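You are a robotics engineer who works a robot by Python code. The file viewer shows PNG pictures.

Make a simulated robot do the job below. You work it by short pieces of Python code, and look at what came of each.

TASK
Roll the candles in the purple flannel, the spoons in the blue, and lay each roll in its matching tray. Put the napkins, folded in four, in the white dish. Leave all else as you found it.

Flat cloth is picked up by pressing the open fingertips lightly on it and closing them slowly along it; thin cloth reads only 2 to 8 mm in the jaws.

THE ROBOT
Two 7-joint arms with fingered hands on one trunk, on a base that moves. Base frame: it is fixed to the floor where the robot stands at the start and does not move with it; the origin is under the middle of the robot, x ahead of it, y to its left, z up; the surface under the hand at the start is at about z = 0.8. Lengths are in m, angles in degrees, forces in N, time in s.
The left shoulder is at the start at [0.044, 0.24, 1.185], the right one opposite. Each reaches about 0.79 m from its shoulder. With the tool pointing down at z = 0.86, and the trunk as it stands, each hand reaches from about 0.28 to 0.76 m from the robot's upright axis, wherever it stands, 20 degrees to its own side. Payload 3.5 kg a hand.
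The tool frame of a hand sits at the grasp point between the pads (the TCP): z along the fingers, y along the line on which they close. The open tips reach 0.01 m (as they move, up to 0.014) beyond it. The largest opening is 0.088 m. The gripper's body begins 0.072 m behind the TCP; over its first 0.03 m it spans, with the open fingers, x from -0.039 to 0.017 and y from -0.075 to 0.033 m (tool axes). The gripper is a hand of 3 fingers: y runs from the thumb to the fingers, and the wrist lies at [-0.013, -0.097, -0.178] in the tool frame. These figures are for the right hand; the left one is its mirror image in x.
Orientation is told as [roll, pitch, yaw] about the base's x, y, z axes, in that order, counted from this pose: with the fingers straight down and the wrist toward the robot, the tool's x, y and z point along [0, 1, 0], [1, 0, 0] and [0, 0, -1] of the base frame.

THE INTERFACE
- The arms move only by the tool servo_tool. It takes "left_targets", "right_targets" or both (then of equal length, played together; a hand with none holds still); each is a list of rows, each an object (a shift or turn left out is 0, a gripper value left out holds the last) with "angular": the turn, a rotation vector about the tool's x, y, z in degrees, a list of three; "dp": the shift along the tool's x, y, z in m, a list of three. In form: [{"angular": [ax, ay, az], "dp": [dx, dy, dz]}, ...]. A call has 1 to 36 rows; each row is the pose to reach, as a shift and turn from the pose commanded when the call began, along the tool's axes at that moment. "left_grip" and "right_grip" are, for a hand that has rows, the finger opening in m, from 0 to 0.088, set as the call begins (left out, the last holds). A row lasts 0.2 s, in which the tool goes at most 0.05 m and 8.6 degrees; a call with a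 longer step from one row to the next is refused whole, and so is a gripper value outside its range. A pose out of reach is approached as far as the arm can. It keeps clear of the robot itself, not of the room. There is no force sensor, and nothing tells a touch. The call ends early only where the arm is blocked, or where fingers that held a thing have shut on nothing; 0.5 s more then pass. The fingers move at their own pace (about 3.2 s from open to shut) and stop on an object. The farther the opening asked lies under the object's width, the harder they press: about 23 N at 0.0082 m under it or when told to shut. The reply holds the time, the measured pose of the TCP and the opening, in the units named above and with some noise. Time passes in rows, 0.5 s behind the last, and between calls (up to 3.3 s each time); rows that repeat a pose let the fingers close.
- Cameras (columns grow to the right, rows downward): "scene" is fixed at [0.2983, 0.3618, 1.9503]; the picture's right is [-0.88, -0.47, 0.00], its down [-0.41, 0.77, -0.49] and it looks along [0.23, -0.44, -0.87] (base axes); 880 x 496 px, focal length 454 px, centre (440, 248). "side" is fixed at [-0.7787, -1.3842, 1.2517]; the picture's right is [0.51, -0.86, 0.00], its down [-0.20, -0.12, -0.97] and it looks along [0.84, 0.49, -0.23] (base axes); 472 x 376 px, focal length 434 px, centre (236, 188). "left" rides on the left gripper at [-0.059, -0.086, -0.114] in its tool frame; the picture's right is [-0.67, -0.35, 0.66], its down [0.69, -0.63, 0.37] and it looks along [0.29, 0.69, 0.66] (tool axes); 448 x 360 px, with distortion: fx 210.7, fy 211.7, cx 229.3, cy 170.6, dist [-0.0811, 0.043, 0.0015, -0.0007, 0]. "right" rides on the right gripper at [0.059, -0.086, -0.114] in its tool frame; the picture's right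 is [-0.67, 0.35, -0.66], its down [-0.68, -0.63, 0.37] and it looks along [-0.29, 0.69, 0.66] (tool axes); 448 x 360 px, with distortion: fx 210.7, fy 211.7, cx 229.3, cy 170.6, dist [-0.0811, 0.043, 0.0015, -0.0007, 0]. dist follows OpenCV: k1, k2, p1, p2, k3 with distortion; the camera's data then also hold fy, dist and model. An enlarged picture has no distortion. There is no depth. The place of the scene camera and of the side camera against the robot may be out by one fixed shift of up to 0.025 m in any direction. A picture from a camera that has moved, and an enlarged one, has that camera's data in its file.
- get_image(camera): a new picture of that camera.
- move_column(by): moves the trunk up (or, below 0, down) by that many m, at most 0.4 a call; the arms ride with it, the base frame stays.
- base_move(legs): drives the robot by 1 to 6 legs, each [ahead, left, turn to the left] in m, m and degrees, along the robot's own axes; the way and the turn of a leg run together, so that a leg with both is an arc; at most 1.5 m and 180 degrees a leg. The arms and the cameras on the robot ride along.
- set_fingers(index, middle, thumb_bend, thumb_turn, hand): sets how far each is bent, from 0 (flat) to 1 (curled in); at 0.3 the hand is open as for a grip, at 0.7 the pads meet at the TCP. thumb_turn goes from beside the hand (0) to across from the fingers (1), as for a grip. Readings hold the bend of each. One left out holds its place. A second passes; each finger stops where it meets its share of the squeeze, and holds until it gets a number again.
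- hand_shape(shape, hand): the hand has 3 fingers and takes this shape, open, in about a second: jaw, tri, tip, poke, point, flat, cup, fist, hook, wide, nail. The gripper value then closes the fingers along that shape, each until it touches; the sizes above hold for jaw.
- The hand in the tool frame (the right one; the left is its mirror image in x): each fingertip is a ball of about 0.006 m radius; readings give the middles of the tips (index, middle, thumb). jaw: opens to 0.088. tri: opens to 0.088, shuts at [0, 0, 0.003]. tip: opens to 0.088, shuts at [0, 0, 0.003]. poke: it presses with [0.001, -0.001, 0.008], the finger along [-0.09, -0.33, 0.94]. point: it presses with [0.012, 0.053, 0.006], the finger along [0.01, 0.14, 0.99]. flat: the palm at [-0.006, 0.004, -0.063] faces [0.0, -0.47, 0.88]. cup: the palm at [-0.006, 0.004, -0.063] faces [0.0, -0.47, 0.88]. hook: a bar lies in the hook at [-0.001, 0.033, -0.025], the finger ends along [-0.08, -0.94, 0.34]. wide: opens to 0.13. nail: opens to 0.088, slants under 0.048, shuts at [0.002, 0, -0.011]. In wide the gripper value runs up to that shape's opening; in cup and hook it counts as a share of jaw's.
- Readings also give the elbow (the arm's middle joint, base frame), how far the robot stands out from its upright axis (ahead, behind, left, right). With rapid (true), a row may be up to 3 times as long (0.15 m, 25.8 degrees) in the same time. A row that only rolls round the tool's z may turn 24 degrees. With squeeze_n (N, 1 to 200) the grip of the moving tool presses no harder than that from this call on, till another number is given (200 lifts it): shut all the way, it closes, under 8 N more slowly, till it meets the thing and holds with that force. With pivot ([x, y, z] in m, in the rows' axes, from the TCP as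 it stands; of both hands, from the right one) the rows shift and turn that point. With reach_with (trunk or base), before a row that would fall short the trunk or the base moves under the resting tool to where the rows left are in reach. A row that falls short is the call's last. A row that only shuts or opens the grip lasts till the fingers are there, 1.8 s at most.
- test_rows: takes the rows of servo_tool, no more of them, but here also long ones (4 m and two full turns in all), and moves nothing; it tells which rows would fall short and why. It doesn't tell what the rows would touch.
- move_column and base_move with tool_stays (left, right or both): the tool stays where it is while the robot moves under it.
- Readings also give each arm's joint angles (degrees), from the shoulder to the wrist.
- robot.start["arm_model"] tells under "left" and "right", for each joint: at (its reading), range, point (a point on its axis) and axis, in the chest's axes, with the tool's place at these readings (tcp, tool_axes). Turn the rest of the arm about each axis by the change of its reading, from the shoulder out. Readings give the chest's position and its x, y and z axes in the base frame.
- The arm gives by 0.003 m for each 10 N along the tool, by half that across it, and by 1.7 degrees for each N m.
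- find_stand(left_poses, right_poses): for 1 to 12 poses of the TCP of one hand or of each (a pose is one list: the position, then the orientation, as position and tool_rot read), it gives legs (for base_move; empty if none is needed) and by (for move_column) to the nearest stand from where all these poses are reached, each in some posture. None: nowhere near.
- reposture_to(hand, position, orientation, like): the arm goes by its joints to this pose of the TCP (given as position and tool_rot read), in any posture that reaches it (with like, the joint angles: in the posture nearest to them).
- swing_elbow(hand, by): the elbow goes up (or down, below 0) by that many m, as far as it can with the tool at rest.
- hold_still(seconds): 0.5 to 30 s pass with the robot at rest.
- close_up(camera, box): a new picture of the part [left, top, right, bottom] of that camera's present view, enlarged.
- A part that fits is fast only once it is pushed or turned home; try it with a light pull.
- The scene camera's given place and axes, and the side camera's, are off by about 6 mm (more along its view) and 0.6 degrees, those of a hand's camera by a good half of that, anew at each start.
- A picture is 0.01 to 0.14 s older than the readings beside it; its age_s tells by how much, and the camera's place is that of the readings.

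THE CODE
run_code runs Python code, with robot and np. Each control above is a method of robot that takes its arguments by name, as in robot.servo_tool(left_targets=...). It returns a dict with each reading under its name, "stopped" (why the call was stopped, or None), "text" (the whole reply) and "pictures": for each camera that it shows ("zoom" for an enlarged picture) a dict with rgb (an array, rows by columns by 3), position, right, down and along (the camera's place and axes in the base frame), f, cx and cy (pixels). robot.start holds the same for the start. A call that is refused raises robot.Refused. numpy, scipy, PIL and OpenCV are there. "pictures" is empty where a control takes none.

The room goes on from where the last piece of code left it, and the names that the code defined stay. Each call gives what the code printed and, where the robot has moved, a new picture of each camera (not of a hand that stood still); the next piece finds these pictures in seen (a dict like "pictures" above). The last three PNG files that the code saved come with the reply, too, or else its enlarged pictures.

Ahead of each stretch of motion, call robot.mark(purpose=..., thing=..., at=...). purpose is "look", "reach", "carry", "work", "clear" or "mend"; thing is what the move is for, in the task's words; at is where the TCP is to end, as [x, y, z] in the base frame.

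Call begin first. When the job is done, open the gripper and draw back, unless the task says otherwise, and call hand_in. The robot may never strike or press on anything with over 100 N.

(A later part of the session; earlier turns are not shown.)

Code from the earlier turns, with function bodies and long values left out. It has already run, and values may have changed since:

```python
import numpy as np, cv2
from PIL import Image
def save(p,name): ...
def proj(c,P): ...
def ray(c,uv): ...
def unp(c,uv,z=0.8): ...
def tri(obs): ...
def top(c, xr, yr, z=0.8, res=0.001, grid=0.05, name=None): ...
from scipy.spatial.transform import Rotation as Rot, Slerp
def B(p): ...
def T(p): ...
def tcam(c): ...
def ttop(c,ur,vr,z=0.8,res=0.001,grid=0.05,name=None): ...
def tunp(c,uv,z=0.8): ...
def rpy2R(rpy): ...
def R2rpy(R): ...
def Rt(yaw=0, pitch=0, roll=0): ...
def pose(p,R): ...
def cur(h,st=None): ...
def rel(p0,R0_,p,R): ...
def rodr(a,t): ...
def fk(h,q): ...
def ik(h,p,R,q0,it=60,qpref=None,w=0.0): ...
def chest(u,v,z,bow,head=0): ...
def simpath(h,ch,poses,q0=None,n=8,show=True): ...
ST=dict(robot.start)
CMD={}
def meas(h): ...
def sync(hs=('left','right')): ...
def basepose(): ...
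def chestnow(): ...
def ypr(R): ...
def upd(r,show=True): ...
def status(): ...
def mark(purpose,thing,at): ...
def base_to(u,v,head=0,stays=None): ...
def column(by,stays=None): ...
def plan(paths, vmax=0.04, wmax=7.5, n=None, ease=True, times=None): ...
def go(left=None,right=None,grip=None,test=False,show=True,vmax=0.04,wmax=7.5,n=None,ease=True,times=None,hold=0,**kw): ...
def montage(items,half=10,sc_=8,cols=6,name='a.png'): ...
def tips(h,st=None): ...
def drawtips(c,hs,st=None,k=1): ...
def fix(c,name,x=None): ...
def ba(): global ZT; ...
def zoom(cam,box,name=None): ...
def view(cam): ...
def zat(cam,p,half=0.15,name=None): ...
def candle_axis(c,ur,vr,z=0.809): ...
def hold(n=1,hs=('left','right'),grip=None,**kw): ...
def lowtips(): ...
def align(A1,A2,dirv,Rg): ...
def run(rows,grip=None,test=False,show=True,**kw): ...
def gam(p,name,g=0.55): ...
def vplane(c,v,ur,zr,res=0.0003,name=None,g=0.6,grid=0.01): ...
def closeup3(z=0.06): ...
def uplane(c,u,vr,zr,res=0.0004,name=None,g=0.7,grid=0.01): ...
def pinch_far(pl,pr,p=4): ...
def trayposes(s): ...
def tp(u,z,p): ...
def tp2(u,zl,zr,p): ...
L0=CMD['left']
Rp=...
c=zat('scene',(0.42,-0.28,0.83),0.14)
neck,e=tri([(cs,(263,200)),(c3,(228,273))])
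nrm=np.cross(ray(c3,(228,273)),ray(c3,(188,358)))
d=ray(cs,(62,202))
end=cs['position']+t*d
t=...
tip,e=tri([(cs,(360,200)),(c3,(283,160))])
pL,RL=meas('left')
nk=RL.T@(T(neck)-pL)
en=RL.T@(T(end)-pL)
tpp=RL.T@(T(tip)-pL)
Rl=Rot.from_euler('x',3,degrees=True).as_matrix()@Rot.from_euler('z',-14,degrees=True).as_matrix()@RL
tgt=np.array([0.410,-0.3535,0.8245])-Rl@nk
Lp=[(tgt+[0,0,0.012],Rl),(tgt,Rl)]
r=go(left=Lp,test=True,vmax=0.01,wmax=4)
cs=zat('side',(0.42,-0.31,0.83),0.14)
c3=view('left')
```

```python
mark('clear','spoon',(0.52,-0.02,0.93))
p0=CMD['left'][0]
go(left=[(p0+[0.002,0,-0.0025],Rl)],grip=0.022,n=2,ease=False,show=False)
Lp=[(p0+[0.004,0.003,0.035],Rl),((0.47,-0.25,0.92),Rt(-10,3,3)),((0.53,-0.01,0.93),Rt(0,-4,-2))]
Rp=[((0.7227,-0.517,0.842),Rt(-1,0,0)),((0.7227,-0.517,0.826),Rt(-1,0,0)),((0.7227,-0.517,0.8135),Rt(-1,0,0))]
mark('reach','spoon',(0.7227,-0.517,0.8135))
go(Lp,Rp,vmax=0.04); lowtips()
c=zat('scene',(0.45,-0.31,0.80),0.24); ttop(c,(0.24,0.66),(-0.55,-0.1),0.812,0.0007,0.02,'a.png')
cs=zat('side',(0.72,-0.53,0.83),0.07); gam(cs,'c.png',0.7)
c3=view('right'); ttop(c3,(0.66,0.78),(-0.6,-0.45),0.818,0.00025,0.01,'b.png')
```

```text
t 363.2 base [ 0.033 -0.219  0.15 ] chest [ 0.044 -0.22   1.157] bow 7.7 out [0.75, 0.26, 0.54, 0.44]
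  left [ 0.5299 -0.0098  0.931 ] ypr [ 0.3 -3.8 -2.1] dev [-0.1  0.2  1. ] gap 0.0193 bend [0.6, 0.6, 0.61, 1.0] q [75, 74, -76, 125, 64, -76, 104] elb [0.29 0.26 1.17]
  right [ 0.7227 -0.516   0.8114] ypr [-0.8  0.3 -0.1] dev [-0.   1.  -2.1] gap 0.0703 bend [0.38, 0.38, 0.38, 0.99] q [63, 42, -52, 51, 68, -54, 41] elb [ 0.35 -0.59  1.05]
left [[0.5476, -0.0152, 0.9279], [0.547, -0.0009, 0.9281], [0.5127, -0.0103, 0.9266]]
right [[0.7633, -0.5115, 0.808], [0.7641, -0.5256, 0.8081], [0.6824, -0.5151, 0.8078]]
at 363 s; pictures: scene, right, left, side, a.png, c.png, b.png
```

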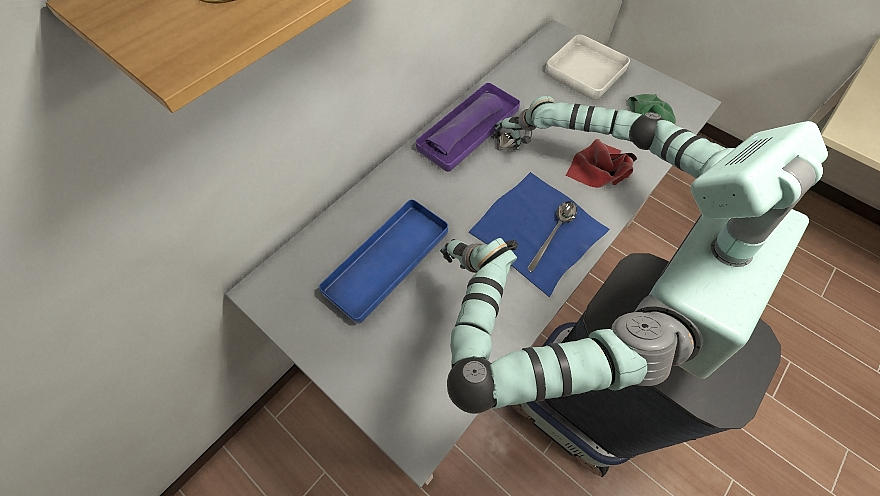

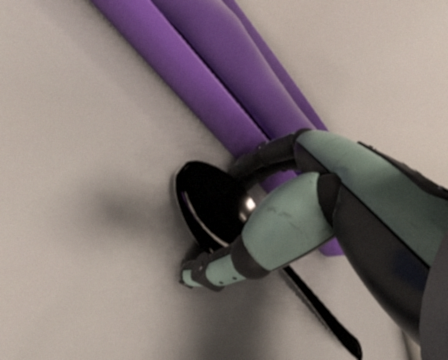

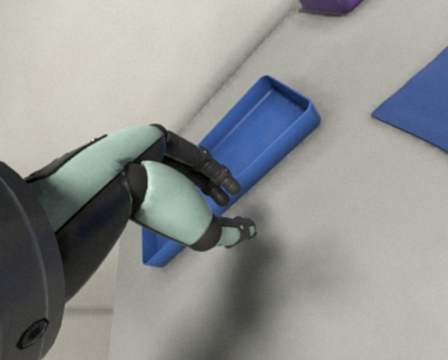

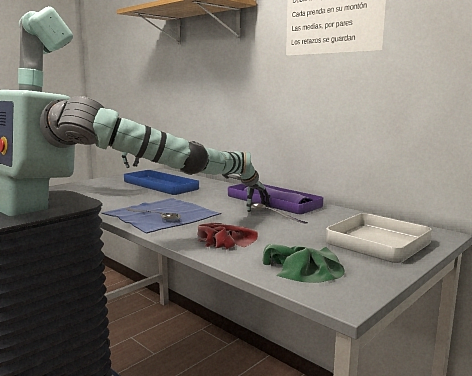

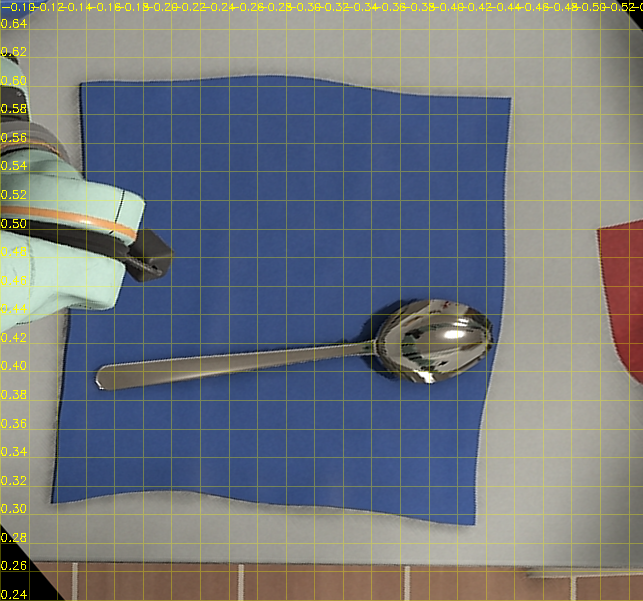

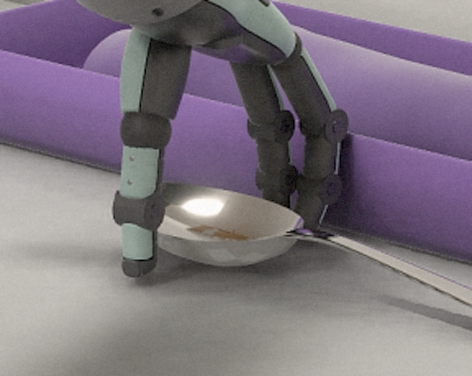

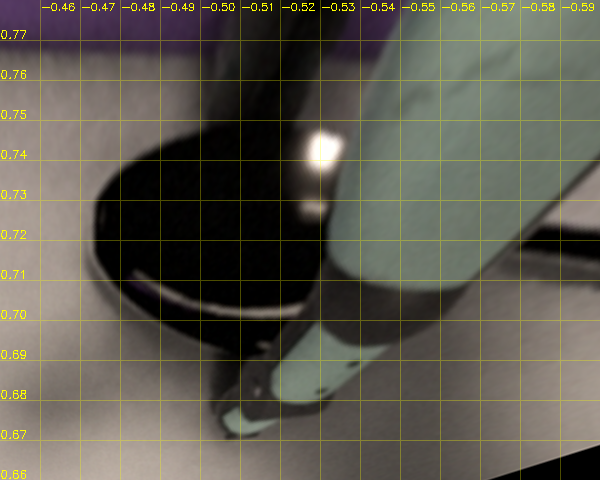

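```python
hold(1,('right',),grip=0.0,squeeze_n=18); lowtips()
cs=zat('side',(0.72,-0.53,0.83),0.07); gam(cs,'a.png',0.7)
if ST['right_finger_gap']>0.045:
    mark('carry','spoon',(0.42,-0.21,0.83))
    go(right=[((0.7227,-0.517,0.848),Rt(-1,0,0))],n=5); lowtips()
cs=zat('side',(0.72,-0.6,0.84),0.13); gam(cs,'c.png',0.7)
```

```text
t 365.1 base [ 0.033 -0.219  0.15 ] chest [ 0.045 -0.22   1.157] bow 7.7 out [0.74, 0.26, 0.54, 0.44]
  left [ 0.5299 -0.01    0.9311] ypr [ 0.2 -3.8 -2.1] dev [-0.1 -0.   1.1] gap 0.0193 bend [0.6, 0.6, 0.61, 1.0] q [75, 74, -76, 125, 64, -76, 104] elb [0.29 0.26 1.17]
  right [ 0.7227 -0.516   0.8111] ypr [-0.8  0.3 -0.1] dev [-0.   1.  -2.4] gap 0.0393 bend [0.53, 0.56, 0.5, 1.0] q [63, 42, -52, 51, 68, -54, 41] elb [ 0.35 -0.59  1.05]
left [[0.5476, -0.0154, 0.928], [0.547, -0.0011, 0.9282], [0.5127, -0.0105, 0.9267]]
right [[0.748, -0.5105, 0.8075], [0.745, -0.5267, 0.8075], [0.6956, -0.5159, 0.8092]]
at 365 s; pictures: scene, right, side, a.png, c.png
```

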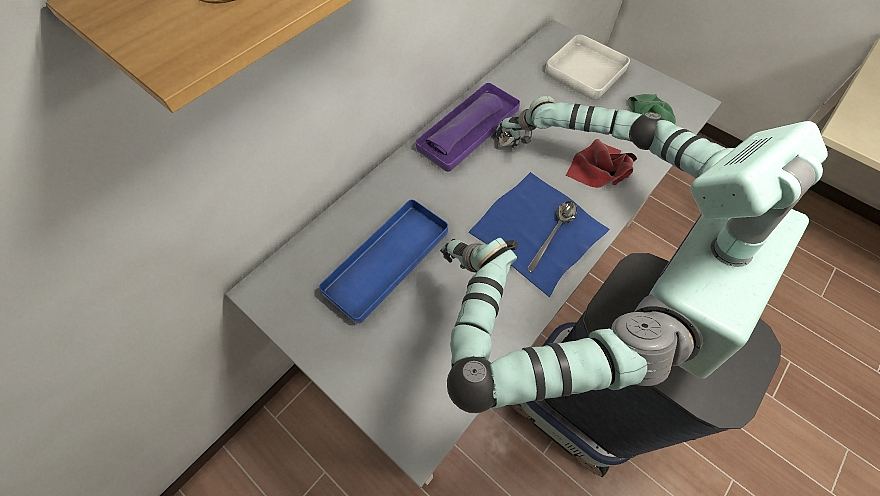

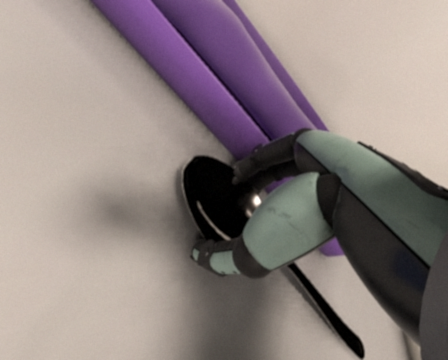

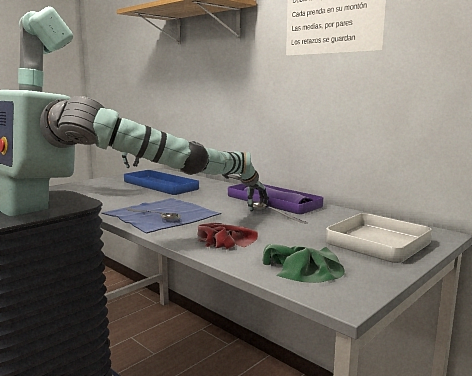

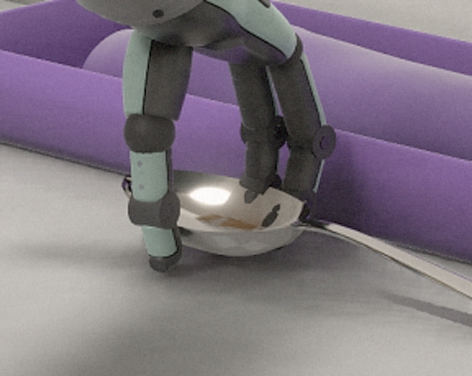

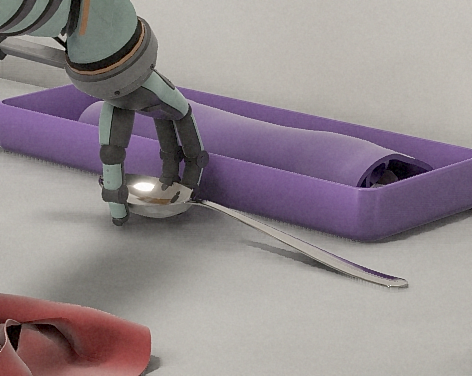

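```python
mark('carry','spoon',(0.42,-0.21,0.83))
go(right=[((0.7227,-0.517,0.855),Rt(-1,0,0))],n=6); lowtips()
cs=zat('side',(0.72,-0.6,0.85),0.13); gam(cs,'c.png',0.7)
c1=zat('scene',(0.72,-0.6,0.85),0.13,'a.png')
```

```text
t 366.9 base [ 0.033 -0.219  0.15 ] chest [ 0.045 -0.22   1.157] bow 7.7 out [0.74, 0.26, 0.54, 0.45]
  left [ 0.5299 -0.01    0.931 ] ypr [ 0.2 -3.8 -2.1] dev [-0.1 -0.   1. ] gap 0.0193 bend [0.6, 0.6, 0.61, 1.0] q [75, 74, -76, 125, 64, -76, 104] elb [0.29 0.26 1.17]
  right [ 0.7225 -0.5157  0.8536] ypr [-0.8  0.2 -0.1] dev [-0.2  1.3 -1.4] gap 0.0376 bend [0.54, 0.57, 0.5, 1.0] q [64, 45, -51, 58, 70, -61, 44] elb [ 0.35 -0.6   1.07]
left [[0.5476, -0.0154, 0.9279], [0.547, -0.0011, 0.9281], [0.5127, -0.0105, 0.9266]]
right [[0.7463, -0.5101, 0.8514], [0.7432, -0.5255, 0.8504], [0.698, -0.5158, 0.8514]]
at 367 s; pictures: scene, right, side, c.png, a.png
```

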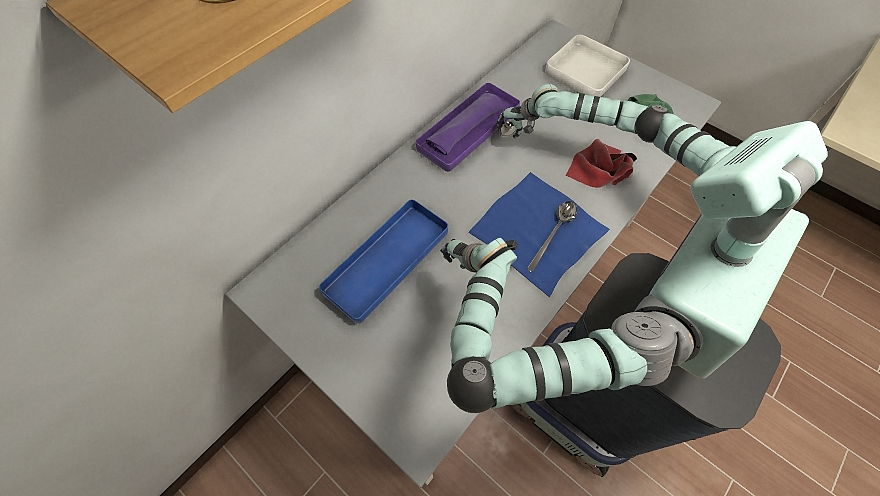

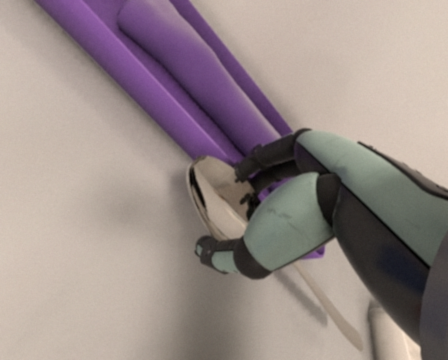

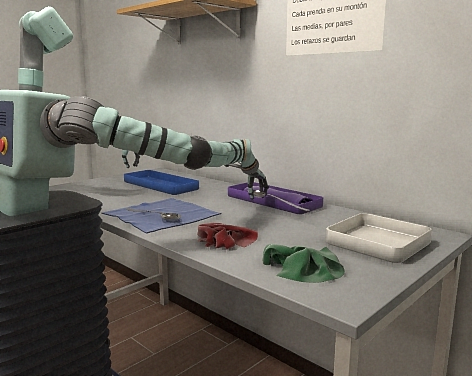

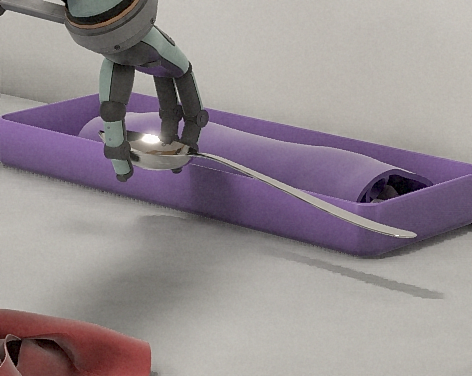

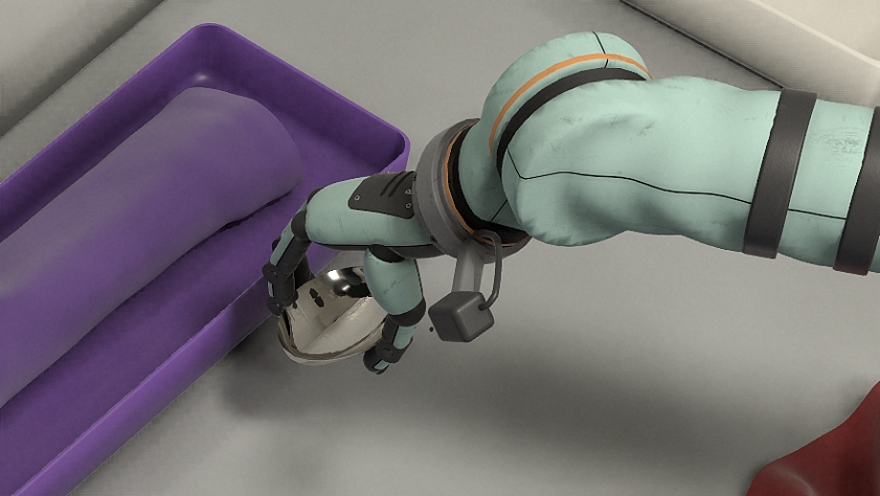

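```python
Rb=Rt(-1,0,-5)
Rp=[((0.66,-0.46,0.885),Rt(-1,0,-2)),((0.48,-0.27,0.885),Rt(-1,0,-4)),((0.426,-0.215,0.848),Rb)]
simpath('right',chestnow(),Rp+[((0.426,-0.215,0.822),Rb)],ST['right_joint angles'])
r=go(right=Rp,test=True,vmax=0.03)
if 'every row' in r['text']: go(right=Rp,vmax=0.03)
c=zat('scene',(0.42,-0.28,0.83),0.16); ttop(c,(0.32,0.52),(-0.49,-0.11),0.848,0.00045,0.02,'b.png')
cs=zat('side',(0.42,-0.31,0.84),0.14); gam(cs,'c.png',0.7)
```

```text
right [ 0.66  -0.46   0.885] q [ 62.  52. -52.  85.  66. -77.  70.] err 0.000 0.0 worst 0.000 elbow [ 0.33 -0.63  1.07] wrist [ 0.56 -0.46  1.06]
right [ 0.48  -0.27   0.885] q [  64.   34.  -64.  118.   73. -126.  128.] err 0.000 0.0 worst 0.000 elbow [ 0.36 -0.55  1.03] wrist [ 0.38 -0.27  1.06]
right [ 0.426 -0.215  0.848] q [  62.   22.  -72.  116.   73. -137.  143.] err 0.000 0.0 worst 0.000 elbow [ 0.35 -0.5   1.  ] wrist [ 0.33 -0.21  1.03]
right [ 0.426 -0.215  0.822] q [  61.   22.  -75.  113.   67. -131.  139.] err 0.000 0.0 worst 0.000 elbow [ 0.35 -0.5   0.99] wrist [ 0.33 -0.21  1.  ]
TEST 16 rows: ['every row is in reach']
t 371.1 base [ 0.033 -0.219  0.15 ] chest [ 0.044 -0.219  1.157] bow 7.6 out [0.54, 0.26, 0.54, 0.33]
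  left [ 0.5293 -0.0096  0.931 ] ypr [ 0.2 -3.8 -2.1] dev [-0.7  0.4  1. ] gap 0.0193 bend [0.6, 0.6, 0.61, 1.0] q [75, 74, -76, 125, 64, -76, 104] elb [0.29 0.26 1.17]
  right [ 0.4258 -0.215   0.8473] ypr [-0.8  0.6 -4.9] dev [-0.2  0.  -0.7] gap 0.0378 bend [0.54, 0.57, 0.5, 1.0] q [65, 24, -74, 116, 75, -135, 144] elb [ 0.36 -0.5   1.01]
at 371 s; pictures: scene, right, side, b.png, c.png
```

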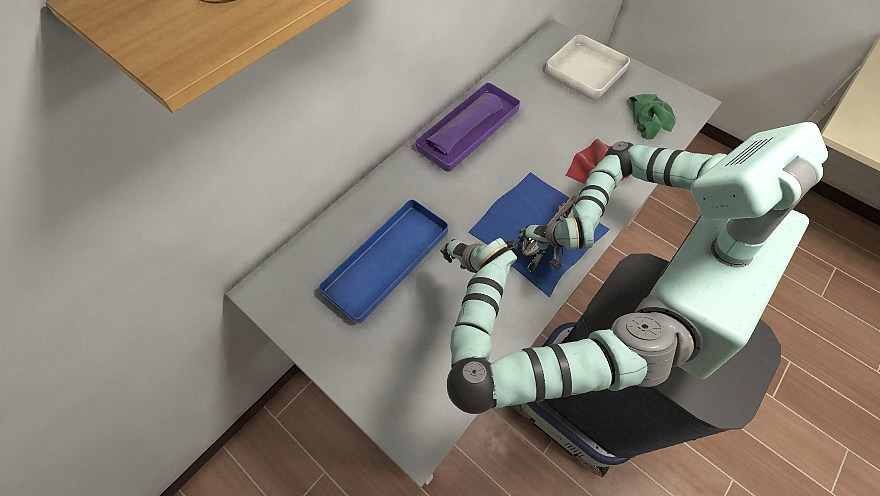

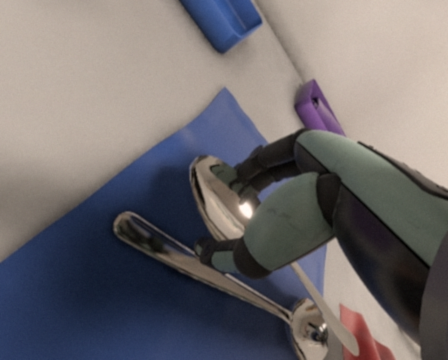

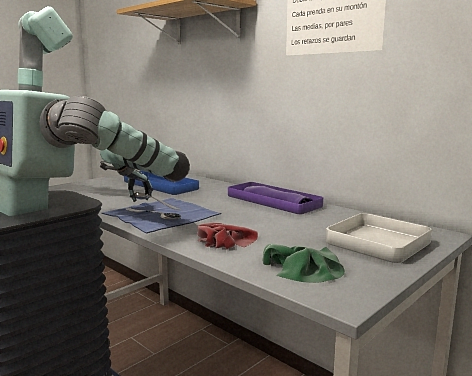

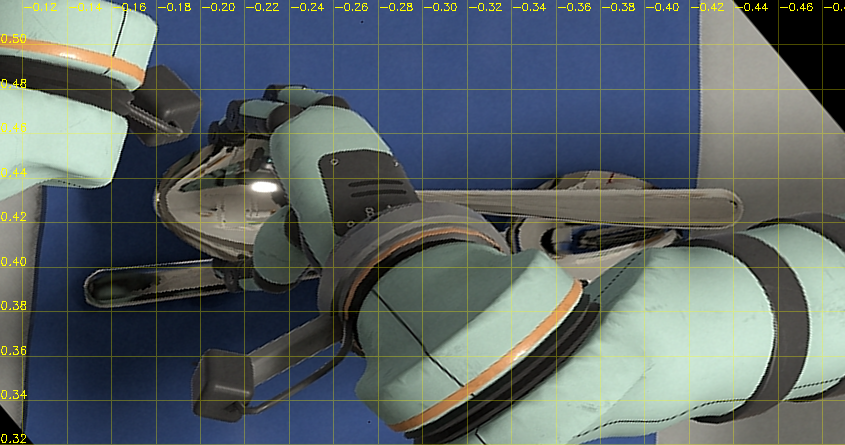

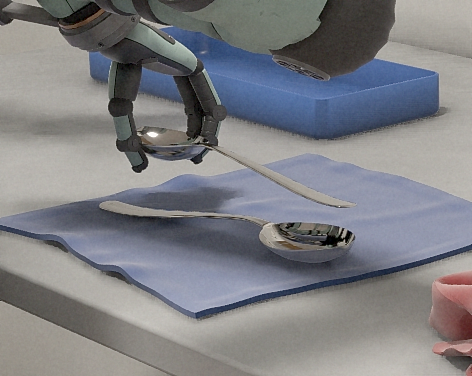

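```python
go(right=[((0.4245,-0.211,0.8225),Rt(-1,0,-5))],vmax=0.01,show=True)
mark('clear','spoon',(0.42,-0.25,0.89))
go(right=[((0.4245,-0.211,0.8225),Rt(-1,0,-5))],grip=0.066,n=2,ease=False,show=False)
go(right=[((0.4245,-0.213,0.86),Rt(-1,0,-3)),((0.44,-0.30,0.89),Rt(-2,-3,1))],vmax=0.03)
c=zat('scene',(0.42,-0.28,0.83),0.16); ttop(c,(0.28,0.52),(-0.49,-0.11),0.815,0.00045,0.02,'b.png')
cs=zat('side',(0.42,-0.31,0.83),0.14); gam(cs,'c.png',0.7)
```

```text
t 372.4 base [ 0.033 -0.219  0.15 ] chest [ 0.044 -0.219  1.157] bow 7.6 out [0.54, 0.26, 0.54, 0.33]
  left [ 0.5293 -0.0096  0.9311] ypr [ 0.2 -3.8 -2.1] dev [-0.7  0.4  1.1] gap 0.0193 bend [0.6, 0.6, 0.61, 1.0] q [75, 74, -76, 125, 64, -76, 104] elb [0.29 0.26 1.17]
  right [ 0.4236 -0.2115  0.8218] ypr [-0.8  0.4 -5.2] dev [-0.9 -0.5 -0.7] gap 0.0378 bend [0.54, 0.57, 0.5, 1.0] q [63, 22, -77, 113, 69, -131, 141] elb [ 0.35 -0.49  1.  ]
t 375.7 base [ 0.033 -0.219  0.15 ] chest [ 0.044 -0.219  1.157] bow 7.6 out [0.54, 0.26, 0.54, 0.44]
  left [ 0.5293 -0.0097  0.931 ] ypr [ 0.2 -3.8 -2.1] dev [-0.7  0.3  1. ] gap 0.0193 bend [0.6, 0.6, 0.61, 1.0] q [75, 74, -76, 125, 64, -76, 104] elb [0.29 0.26 1.17]
  right [ 0.44   -0.3006  0.89  ] ypr [-1.6 -2.3  0.8] dev [-0.  -0.6  0. ] gap 0.064 bend [0.4, 0.4, 0.42, 0.99] q [60, 43, -66, 132, 70, -125, 135] elb [ 0.33 -0.6   1.03]
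at 376 s; pictures: scene, right, side, b.png, c.png
```

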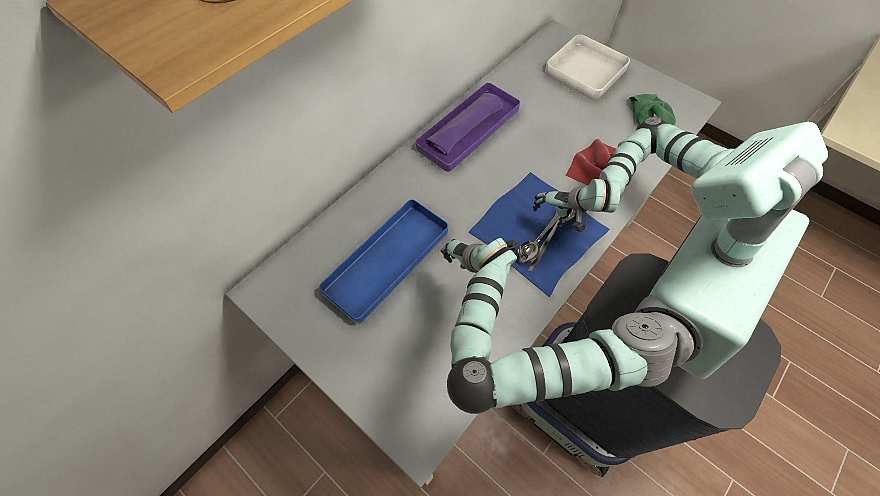

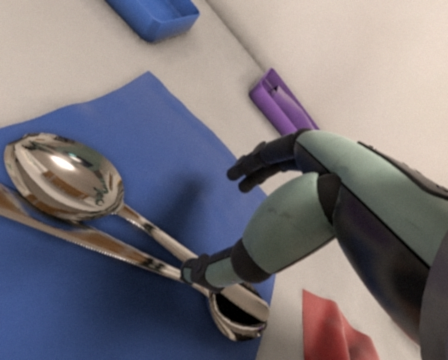

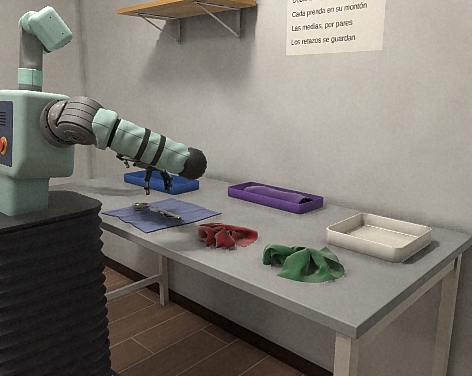

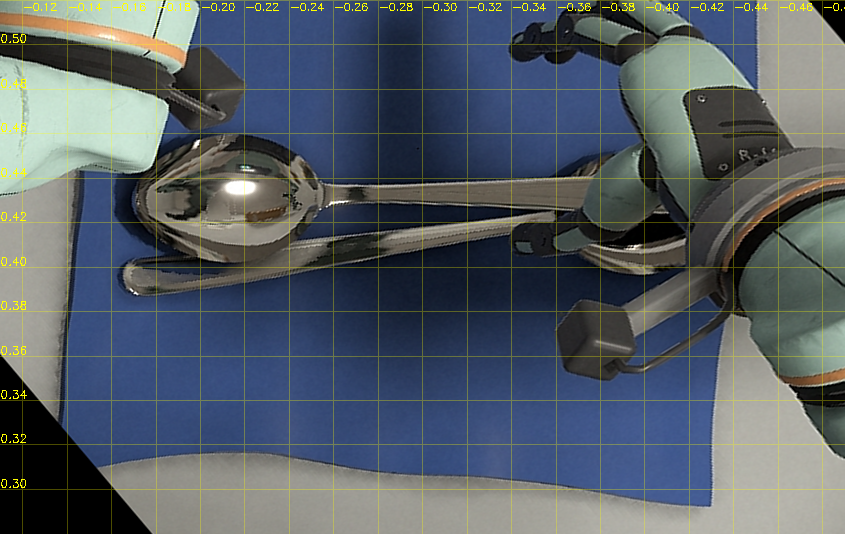

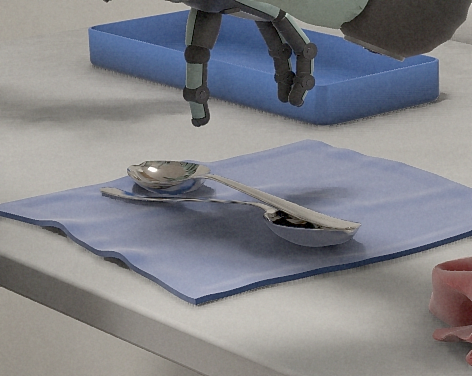

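```python
mark('reach','blue flannel',(0.315,-0.3,0.81))
base_to(-0.06,-0.303,-2)
Ln=Rt(-2,-4,-2); Rn=Rt(-2,-4,2)
Lp=[((0.36,-0.185,0.875),Ln),((0.324,-0.208,0.83),Ln)]
Rp=[((0.325,-0.385,0.865),Rn),((0.307,-0.385,0.83),Rn)]
simpath('left',chestnow(),Lp+[((0.45,-0.208,0.85),Ln),((0.60,-0.22,0.809),Rt(-2,4,-2)),((0.35,-0.21,0.82),Rt(-2,-10,-2))],ST['left_joint angles'])
simpath('right',chestnow(),Rp+[((0.45,-0.39,0.85),Rn),((0.59,-0.40,0.809),Rt(-2,4,2)),((0.35,-0.39,0.82),Rt(-2,-10,2))],ST['right_joint angles'])
r=go(Lp,Rp,test=True,vmax=0.03)
if 'every row' in r['text']: go(Lp,Rp,vmax=0.03,grip=0.034)
lowtips()
a=ttop(view('left'),(0.27,0.40),(-0.32,-0.12),0.804,0.0003,0.01); b=ttop(view('right'),(0.27,0.40),(-0.48,-0.28),0.804,0.0003,0.01)
Image.fromarray(np.hstack([a,b])).save('a.png')
cs=zat('side',(0.33,-0.31,0.82),0.12); gam(cs,'c.png',0.7)
```

```text
t 377.6 base [-0.06  -0.298 -1.65 ] chest [-0.051 -0.299  1.157] bow 7.6 out [0.54, 0.26, 0.54, 0.44]
  left [ 0.4409 -0.1054  0.9312] ypr [-1.6 -3.8 -2.1] dev [0. 0. 0.] gap 0.0193 bend [0.6, 0.6, 0.61, 1.0] q [75, 74, -76, 125, 64, -76, 104] elb [0.21 0.17 1.17]
  right [ 0.3422 -0.3931  0.8893] ypr [-3.4 -2.6  1. ] dev [0. 0. 0.] gap 0.064 bend [0.4, 0.4, 0.42, 0.99] q [60, 43, -66, 132, 69, -125, 135] elb [ 0.23 -0.69  1.03]
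left [ 0.36  -0.185  0.875] q [ 70.  58. -82. 134.  56. -99. 130.] err 0.000 0.0 worst 0.000 elbow [0.25 0.12 1.11] wrist [ 0.25 -0.16  1.05]
left [ 0.324 -0.208  0.83 ] q [  64.   49.  -86.  133.   50. -107.  138.] err 0.000 0.0 worst 0.000 elbow [0.25 0.09 1.06] wrist [ 0.22 -0.19  1.  ]
left [ 0.45  -0.208  0.85 ] q [ 73.  50. -82. 112.  54. -83. 116.] err 0.000 0.0 worst 0.000 elbow [0.27 0.08 1.1 ] wrist [ 0.34 -0.19  1.02]
left [ 0.6   -0.22   0.809] q [ 79.  28. -81.  55.  72. -57.  73.] err 0.000 0.0 worst 0.000 elbow [ 0.3  -0.03  1.08] wrist [ 0.52 -0.2   0.99]
left [ 0.35 -0.21  0.82] q [  63.   48.  -88.  129.   41. -104.  137.] err 0.000 0.0 worst 0.000 elbow [0.25 0.09 1.05] wrist [ 0.22 -0.19  0.98]
right [ 0.325 -0.385  0.865] q [  56.   42.  -70.  133.   60. -122.  134.] err 0.000 0.0 worst 0.000 elbow [ 0.22 -0.69  1.01] wrist [ 0.22 -0.4   1.04]
right [ 0.307 -0.385  0.83 ] q [  52.   41.  -75.  132.   52. -120.  135.] err 0.000 0.0 worst 0.000 elbow [ 0.2  -0.69  0.99] wrist [ 0.2 -0.4  1. ]
right [ 0.45 -0.39  0.85] q [ 64.  42. -69. 108.  54. -93. 112.] err 0.000 0.0 worst 0.000 elbow [ 0.24 -0.67  1.05] wrist [ 0.34 -0.41  1.02]
right [ 0.59  -0.4    0.809] q [ 73.  25. -68.  55.  64. -65.  73.] err 0.000 0.0 worst 0.000 elbow [ 0.28 -0.58  1.06] wrist [ 0.51 -0.42  0.99]
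right [ 0.35 -0.39  0.82] q [  52.   42.  -75.  126.   40. -109.  128.] err 0.000 0.0 worst 0.000 elbow [ 0.2  -0.69  1.  ] wrist [ 0.22 -0.4   0.98]
TEST 8 rows: ['every row is in reach']
t 379.6 base [-0.06  -0.298 -1.65 ] chest [-0.051 -0.299  1.157] bow 7.6 out [0.44, 0.26, 0.47, 0.44]
  left [ 0.324  -0.2083  0.8301] ypr [-2.  -3.9 -2.1] dev [ 0.  -0.3  0.1] gap 0.03 bend [0.55, 0.55, 0.56, 1.0] q [64, 50, -87, 134, 50, -107, 139] elb [0.25 0.09 1.06]
  right [ 0.3066 -0.385   0.8301] ypr [-1.8 -3.7  2. ] dev [-0.4  0.   0.1] gap 0.0315 bend [0.54, 0.55, 0.56, 1.0] q [52, 41, -74, 133, 52, -120, 134] elb [ 0.2  -0.69  0.99]
left [[0.3468, -0.2143, 0.8283], [0.3468, -0.2008, 0.8276], [0.3017, -0.2077, 0.8257]]
right [[0.3294, -0.3805, 0.8278], [0.3297, -0.3958, 0.8263], [0.2826, -0.3841, 0.8258]]
at 380 s; pictures: scene, right, left, side, a.png, c.png
```

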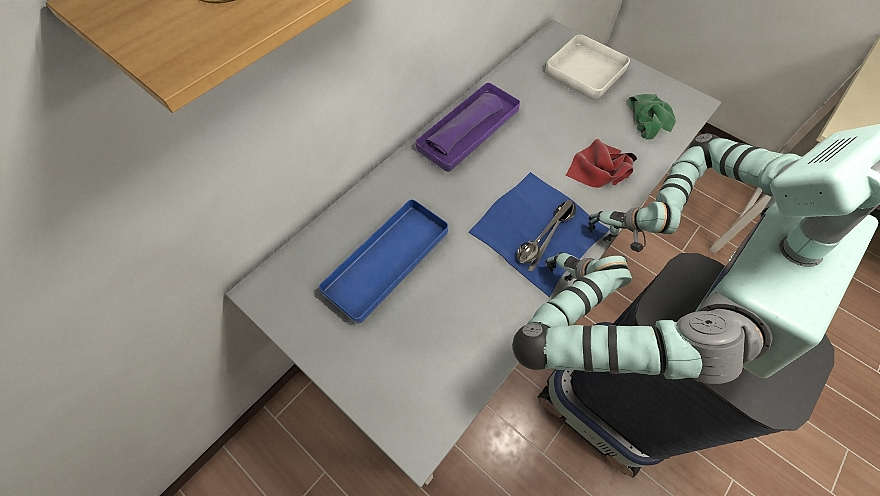

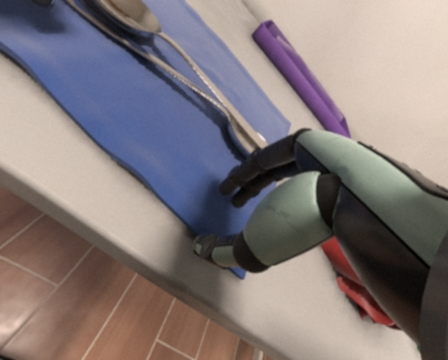

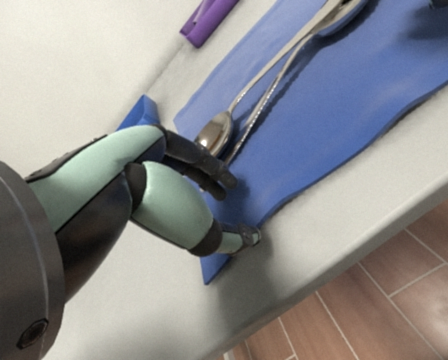

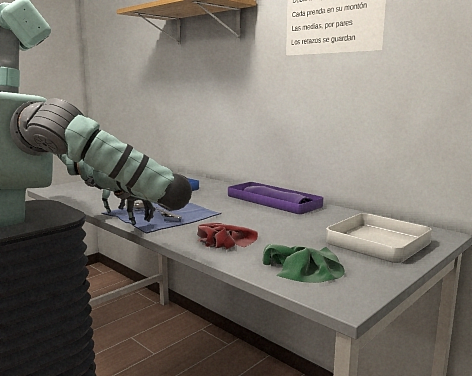

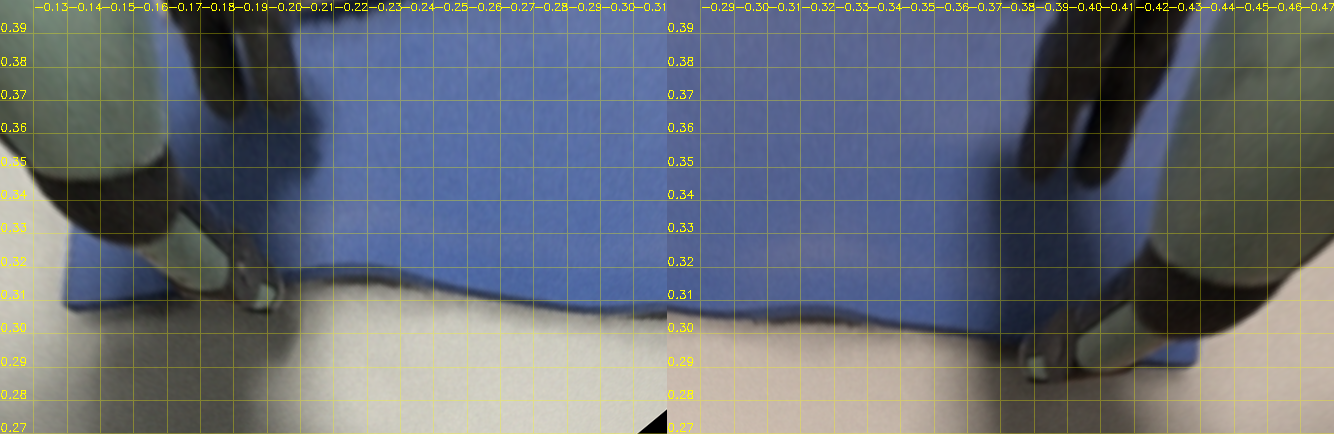

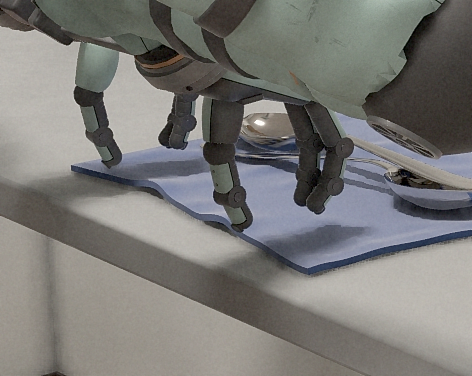

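```python
go([((0.324,-0.208,0.809),Ln)],[((0.307,-0.385,0.8093),Rn)],vmax=0.014,show=False); lowtips()
go([((0.334,-0.208,0.808),Ln)],[((0.317,-0.385,0.8083),Rn)],n=7,ease=False,grip=0.0,squeeze_n=22); lowtips()
mark('work','blue flannel',(0.445,-0.3,0.842))
go([((0.338,-0.209,0.83),Ln),((0.358,-0.212,0.855),Rt(-2,-2,-2))],[((0.322,-0.386,0.835),Rn),((0.352,-0.39,0.872),Rt(-2,-2,2))],vmax=0.018)
cs=zat('side',(0.38,-0.38,0.84),0.12); gam(cs,'c.png',0.7)
gam(view('left'),'a.png',0.7); gam(view('right'),'b.png',0.7)
```

```text
left [[0.3466, -0.2142, 0.81], [0.3472, -0.2002, 0.8085], [0.3, -0.206, 0.8076]]
right [[0.3292, -0.3803, 0.809], [0.3294, -0.3955, 0.8075], [0.2835, -0.3843, 0.8061]]
t 382.6 base [-0.06  -0.298 -1.65 ] chest [-0.053 -0.299  1.157] bow 7.5 out [0.43, 0.26, 0.47, 0.44]
  left [ 0.3336 -0.2084  0.8113] ypr [-2.1 -4.1 -2.1] dev [-0.4 -0.4  3.3] gap 0.0 bend [0.7, 0.71, 0.69, 1.0] q [63, 49, -87, 130, 46, -103, 136] elb [0.25 0.09 1.05]
  right [ 0.3165 -0.3848  0.8112] ypr [-1.7 -3.9  2. ] dev [-0.5  0.2  2.9] gap 0.0 bend [0.7, 0.72, 0.7, 1.0] q [52, 41, -76, 128, 47, -114, 132] elb [ 0.2  -0.69  0.99]
left [[0.3368, -0.2138, 0.8081], [0.3373, -0.2, 0.8095], [0.3236, -0.2074, 0.8074]]
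right [[0.3193, -0.3792, 0.8087], [0.3177, -0.3934, 0.8094], [0.3065, -0.3839, 0.8073]]
t 384.5 base [-0.06  -0.298 -1.65 ] chest [-0.051 -0.299  1.156] bow 7.7 out [0.46, 0.26, 0.47, 0.44]
  left [ 0.3583 -0.2117  0.8551] ypr [-2.1 -2.1 -1.6] dev [0.3 0.3 0.1] gap 0.0 bend [0.7, 0.71, 0.68, 1.0] q [70, 51, -83, 130, 58, -102, 133] elb [0.26 0.09 1.09]
  right [ 0.3522 -0.3895  0.8723] ypr [-1.9 -2.1  2.1] dev [0.2 0.5 0.3] gap 0.0 bend [0.7, 0.72, 0.7, 1.0] q [60, 44, -68, 130, 63, -116, 129] elb [ 0.23 -0.69  1.03]
at 385 s; pictures: scene, right, left, side, c.png, a.png, b.png
```

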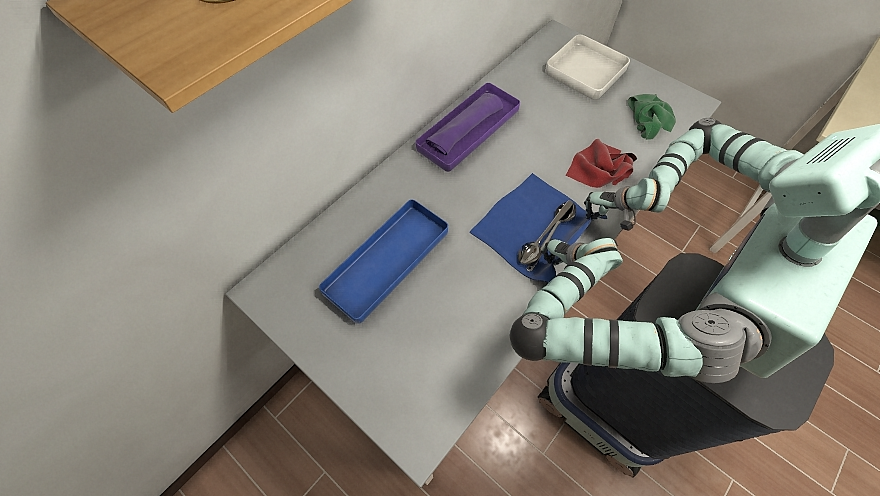

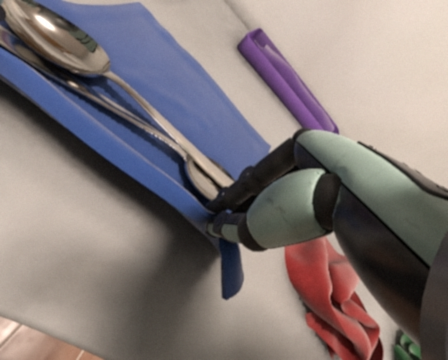

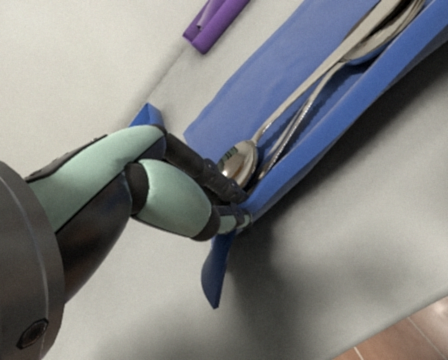

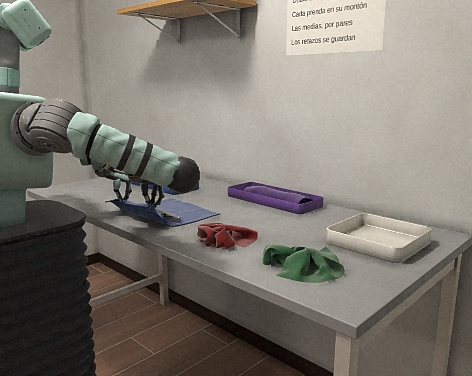

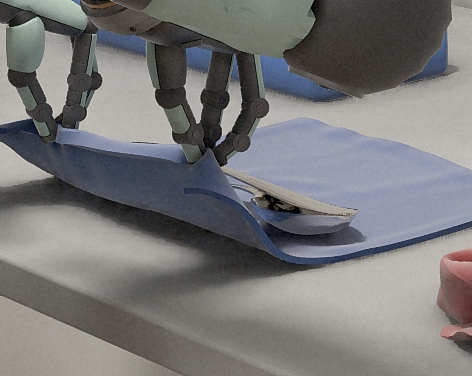

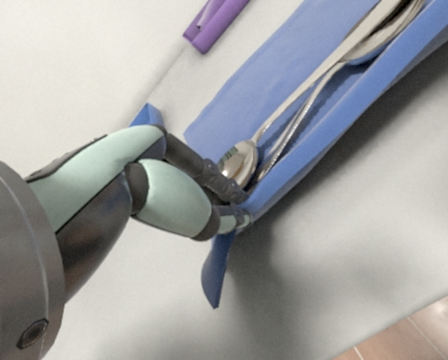

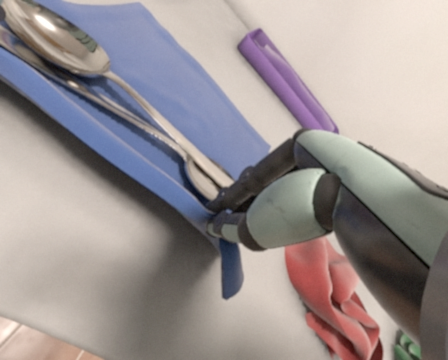

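```python
Lp=[((0.388,-0.215,0.866),Rt(-2,4,-2)),((0.418,-0.217,0.859),Rt(-2,10,-2)),((0.437,-0.218,0.843),Rt(-2,15,-2))]
Rp=[((0.392,-0.393,0.886),Rt(-2,4,2)),((0.432,-0.395,0.871),Rt(-2,10,2)),((0.455,-0.396,0.843),Rt(-2,15,2))]
r=go(Lp,Rp,test=True,vmax=0.018)
if 'every row' in r['text']: go(Lp,Rp,vmax=0.018)
cs=zat('side',(0.43,-0.45,0.84),0.11); vplane(cs,-0.452,(0.33,0.57),(0.79,0.90),0.0003,'c.png')
c=zat('scene',(0.42,-0.28,0.83),0.18); ttop(c,(0.32,0.62),(-0.49,-0.11),0.82,0.0005,0.02,'b.png')
gam(view('left'),'a.png',0.7)
```

```text
TEST 8 rows: ['every row is in reach']
t 387.0 base [-0.06  -0.298 -1.65 ] chest [-0.05  -0.299  1.156] bow 7.7 out [0.58, 0.26, 0.44, 0.42]
  left [ 0.4373 -0.2181  0.8433] ypr [-2.  14.9 -2. ] dev [ 0.3 -0.1  0.3] gap 0.0 bend [0.7, 0.71, 0.68, 1.0] q [75, 46, -77, 102, 80, -85, 103] elb [0.28 0.06 1.1 ]
  right [ 0.4552 -0.3957  0.8429] ypr [-2.  15.   1.8] dev [ 0.2  0.3 -0.1] gap 0.0 bend [0.7, 0.72, 0.7, 1.0] q [65, 38, -61, 95, 78, -97, 97] elb [ 0.25 -0.66  1.05]
at 387 s; pictures: scene, right, left, side, c.png, b.png, a.png
```

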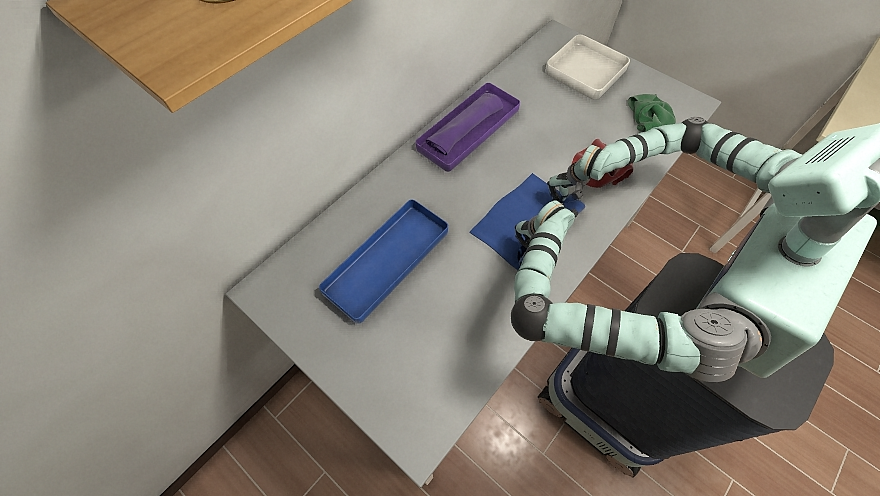

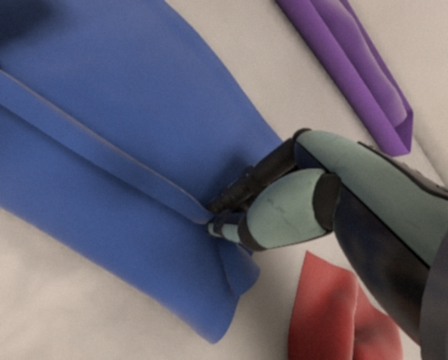

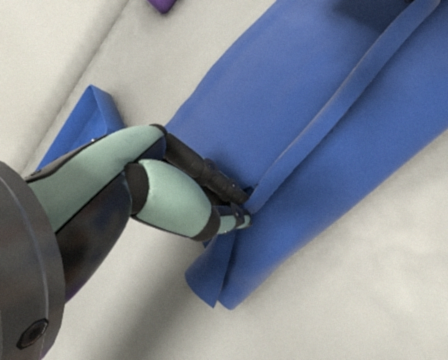

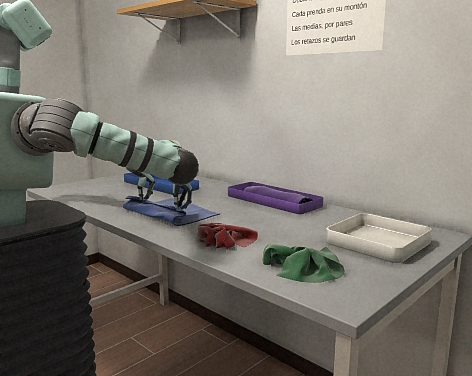

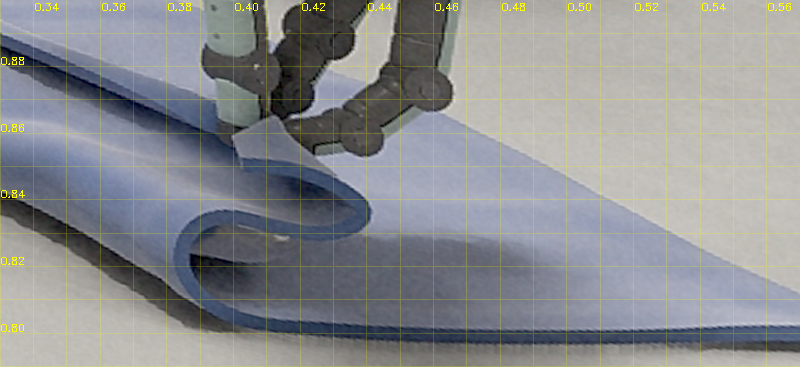

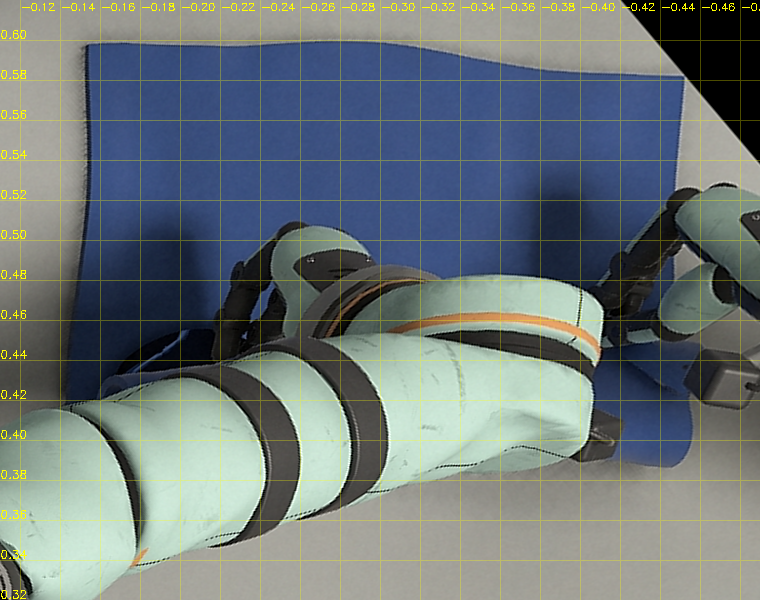

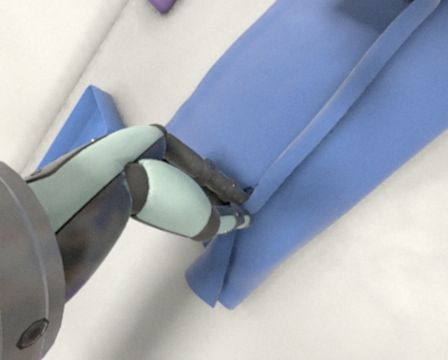

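```python
Lp=[((0.452,-0.218,0.841),Rt(-2,13,-2)),((0.480,-0.219,0.841),Rt(-2,10,-2)),((0.53,-0.222,0.862),Rt(-2,6,-2))]
Rp=[((0.470,-0.396,0.841),Rt(-2,13,2)),((0.498,-0.397,0.841),Rt(-2,10,2)),((0.535,-0.399,0.862),Rt(-2,6,2))]
go(Lp,Rp,grip=0.022,times=[2.5,2.5,2.5],n=8)
cs=zat('side',(0.43,-0.45,0.84),0.11); vplane(cs,-0.452,(0.33,0.57),(0.79,0.90),0.0003,'c.png')
c=zat('scene',(0.42,-0.28,0.83),0.18); ttop(c,(0.32,0.62),(-0.49,-0.11),0.82,0.0005,0.02,'b.png')
cs=zat('side',(0.43,-0.31,0.83),0.14); gam(cs,'a.png',0.7)
```

```text
t 389.1 base [-0.06  -0.298 -1.65 ] chest [-0.049 -0.299  1.156] bow 7.7 out [0.65, 0.26, 0.41, 0.4]
  left [ 0.5299 -0.2224  0.8624] ypr [-2.1  5.9 -2. ] dev [-0.1 -0.4  0.4] gap 0.0221 bend [0.6, 0.6, 0.6, 1.0] q [78, 41, -76, 86, 73, -76, 92] elb [0.29 0.04 1.11]
  right [ 0.5354 -0.3977  0.8618] ypr [-1.9  5.9  1.9] dev [ 0.4  1.3 -0.2] gap 0.0216 bend [0.6, 0.6, 0.6, 1.0] q [69, 34, -59, 81, 68, -87, 86] elb [ 0.27 -0.63  1.06]
at 389 s; pictures: scene, right, left, side, c.png, b.png, a.png
```

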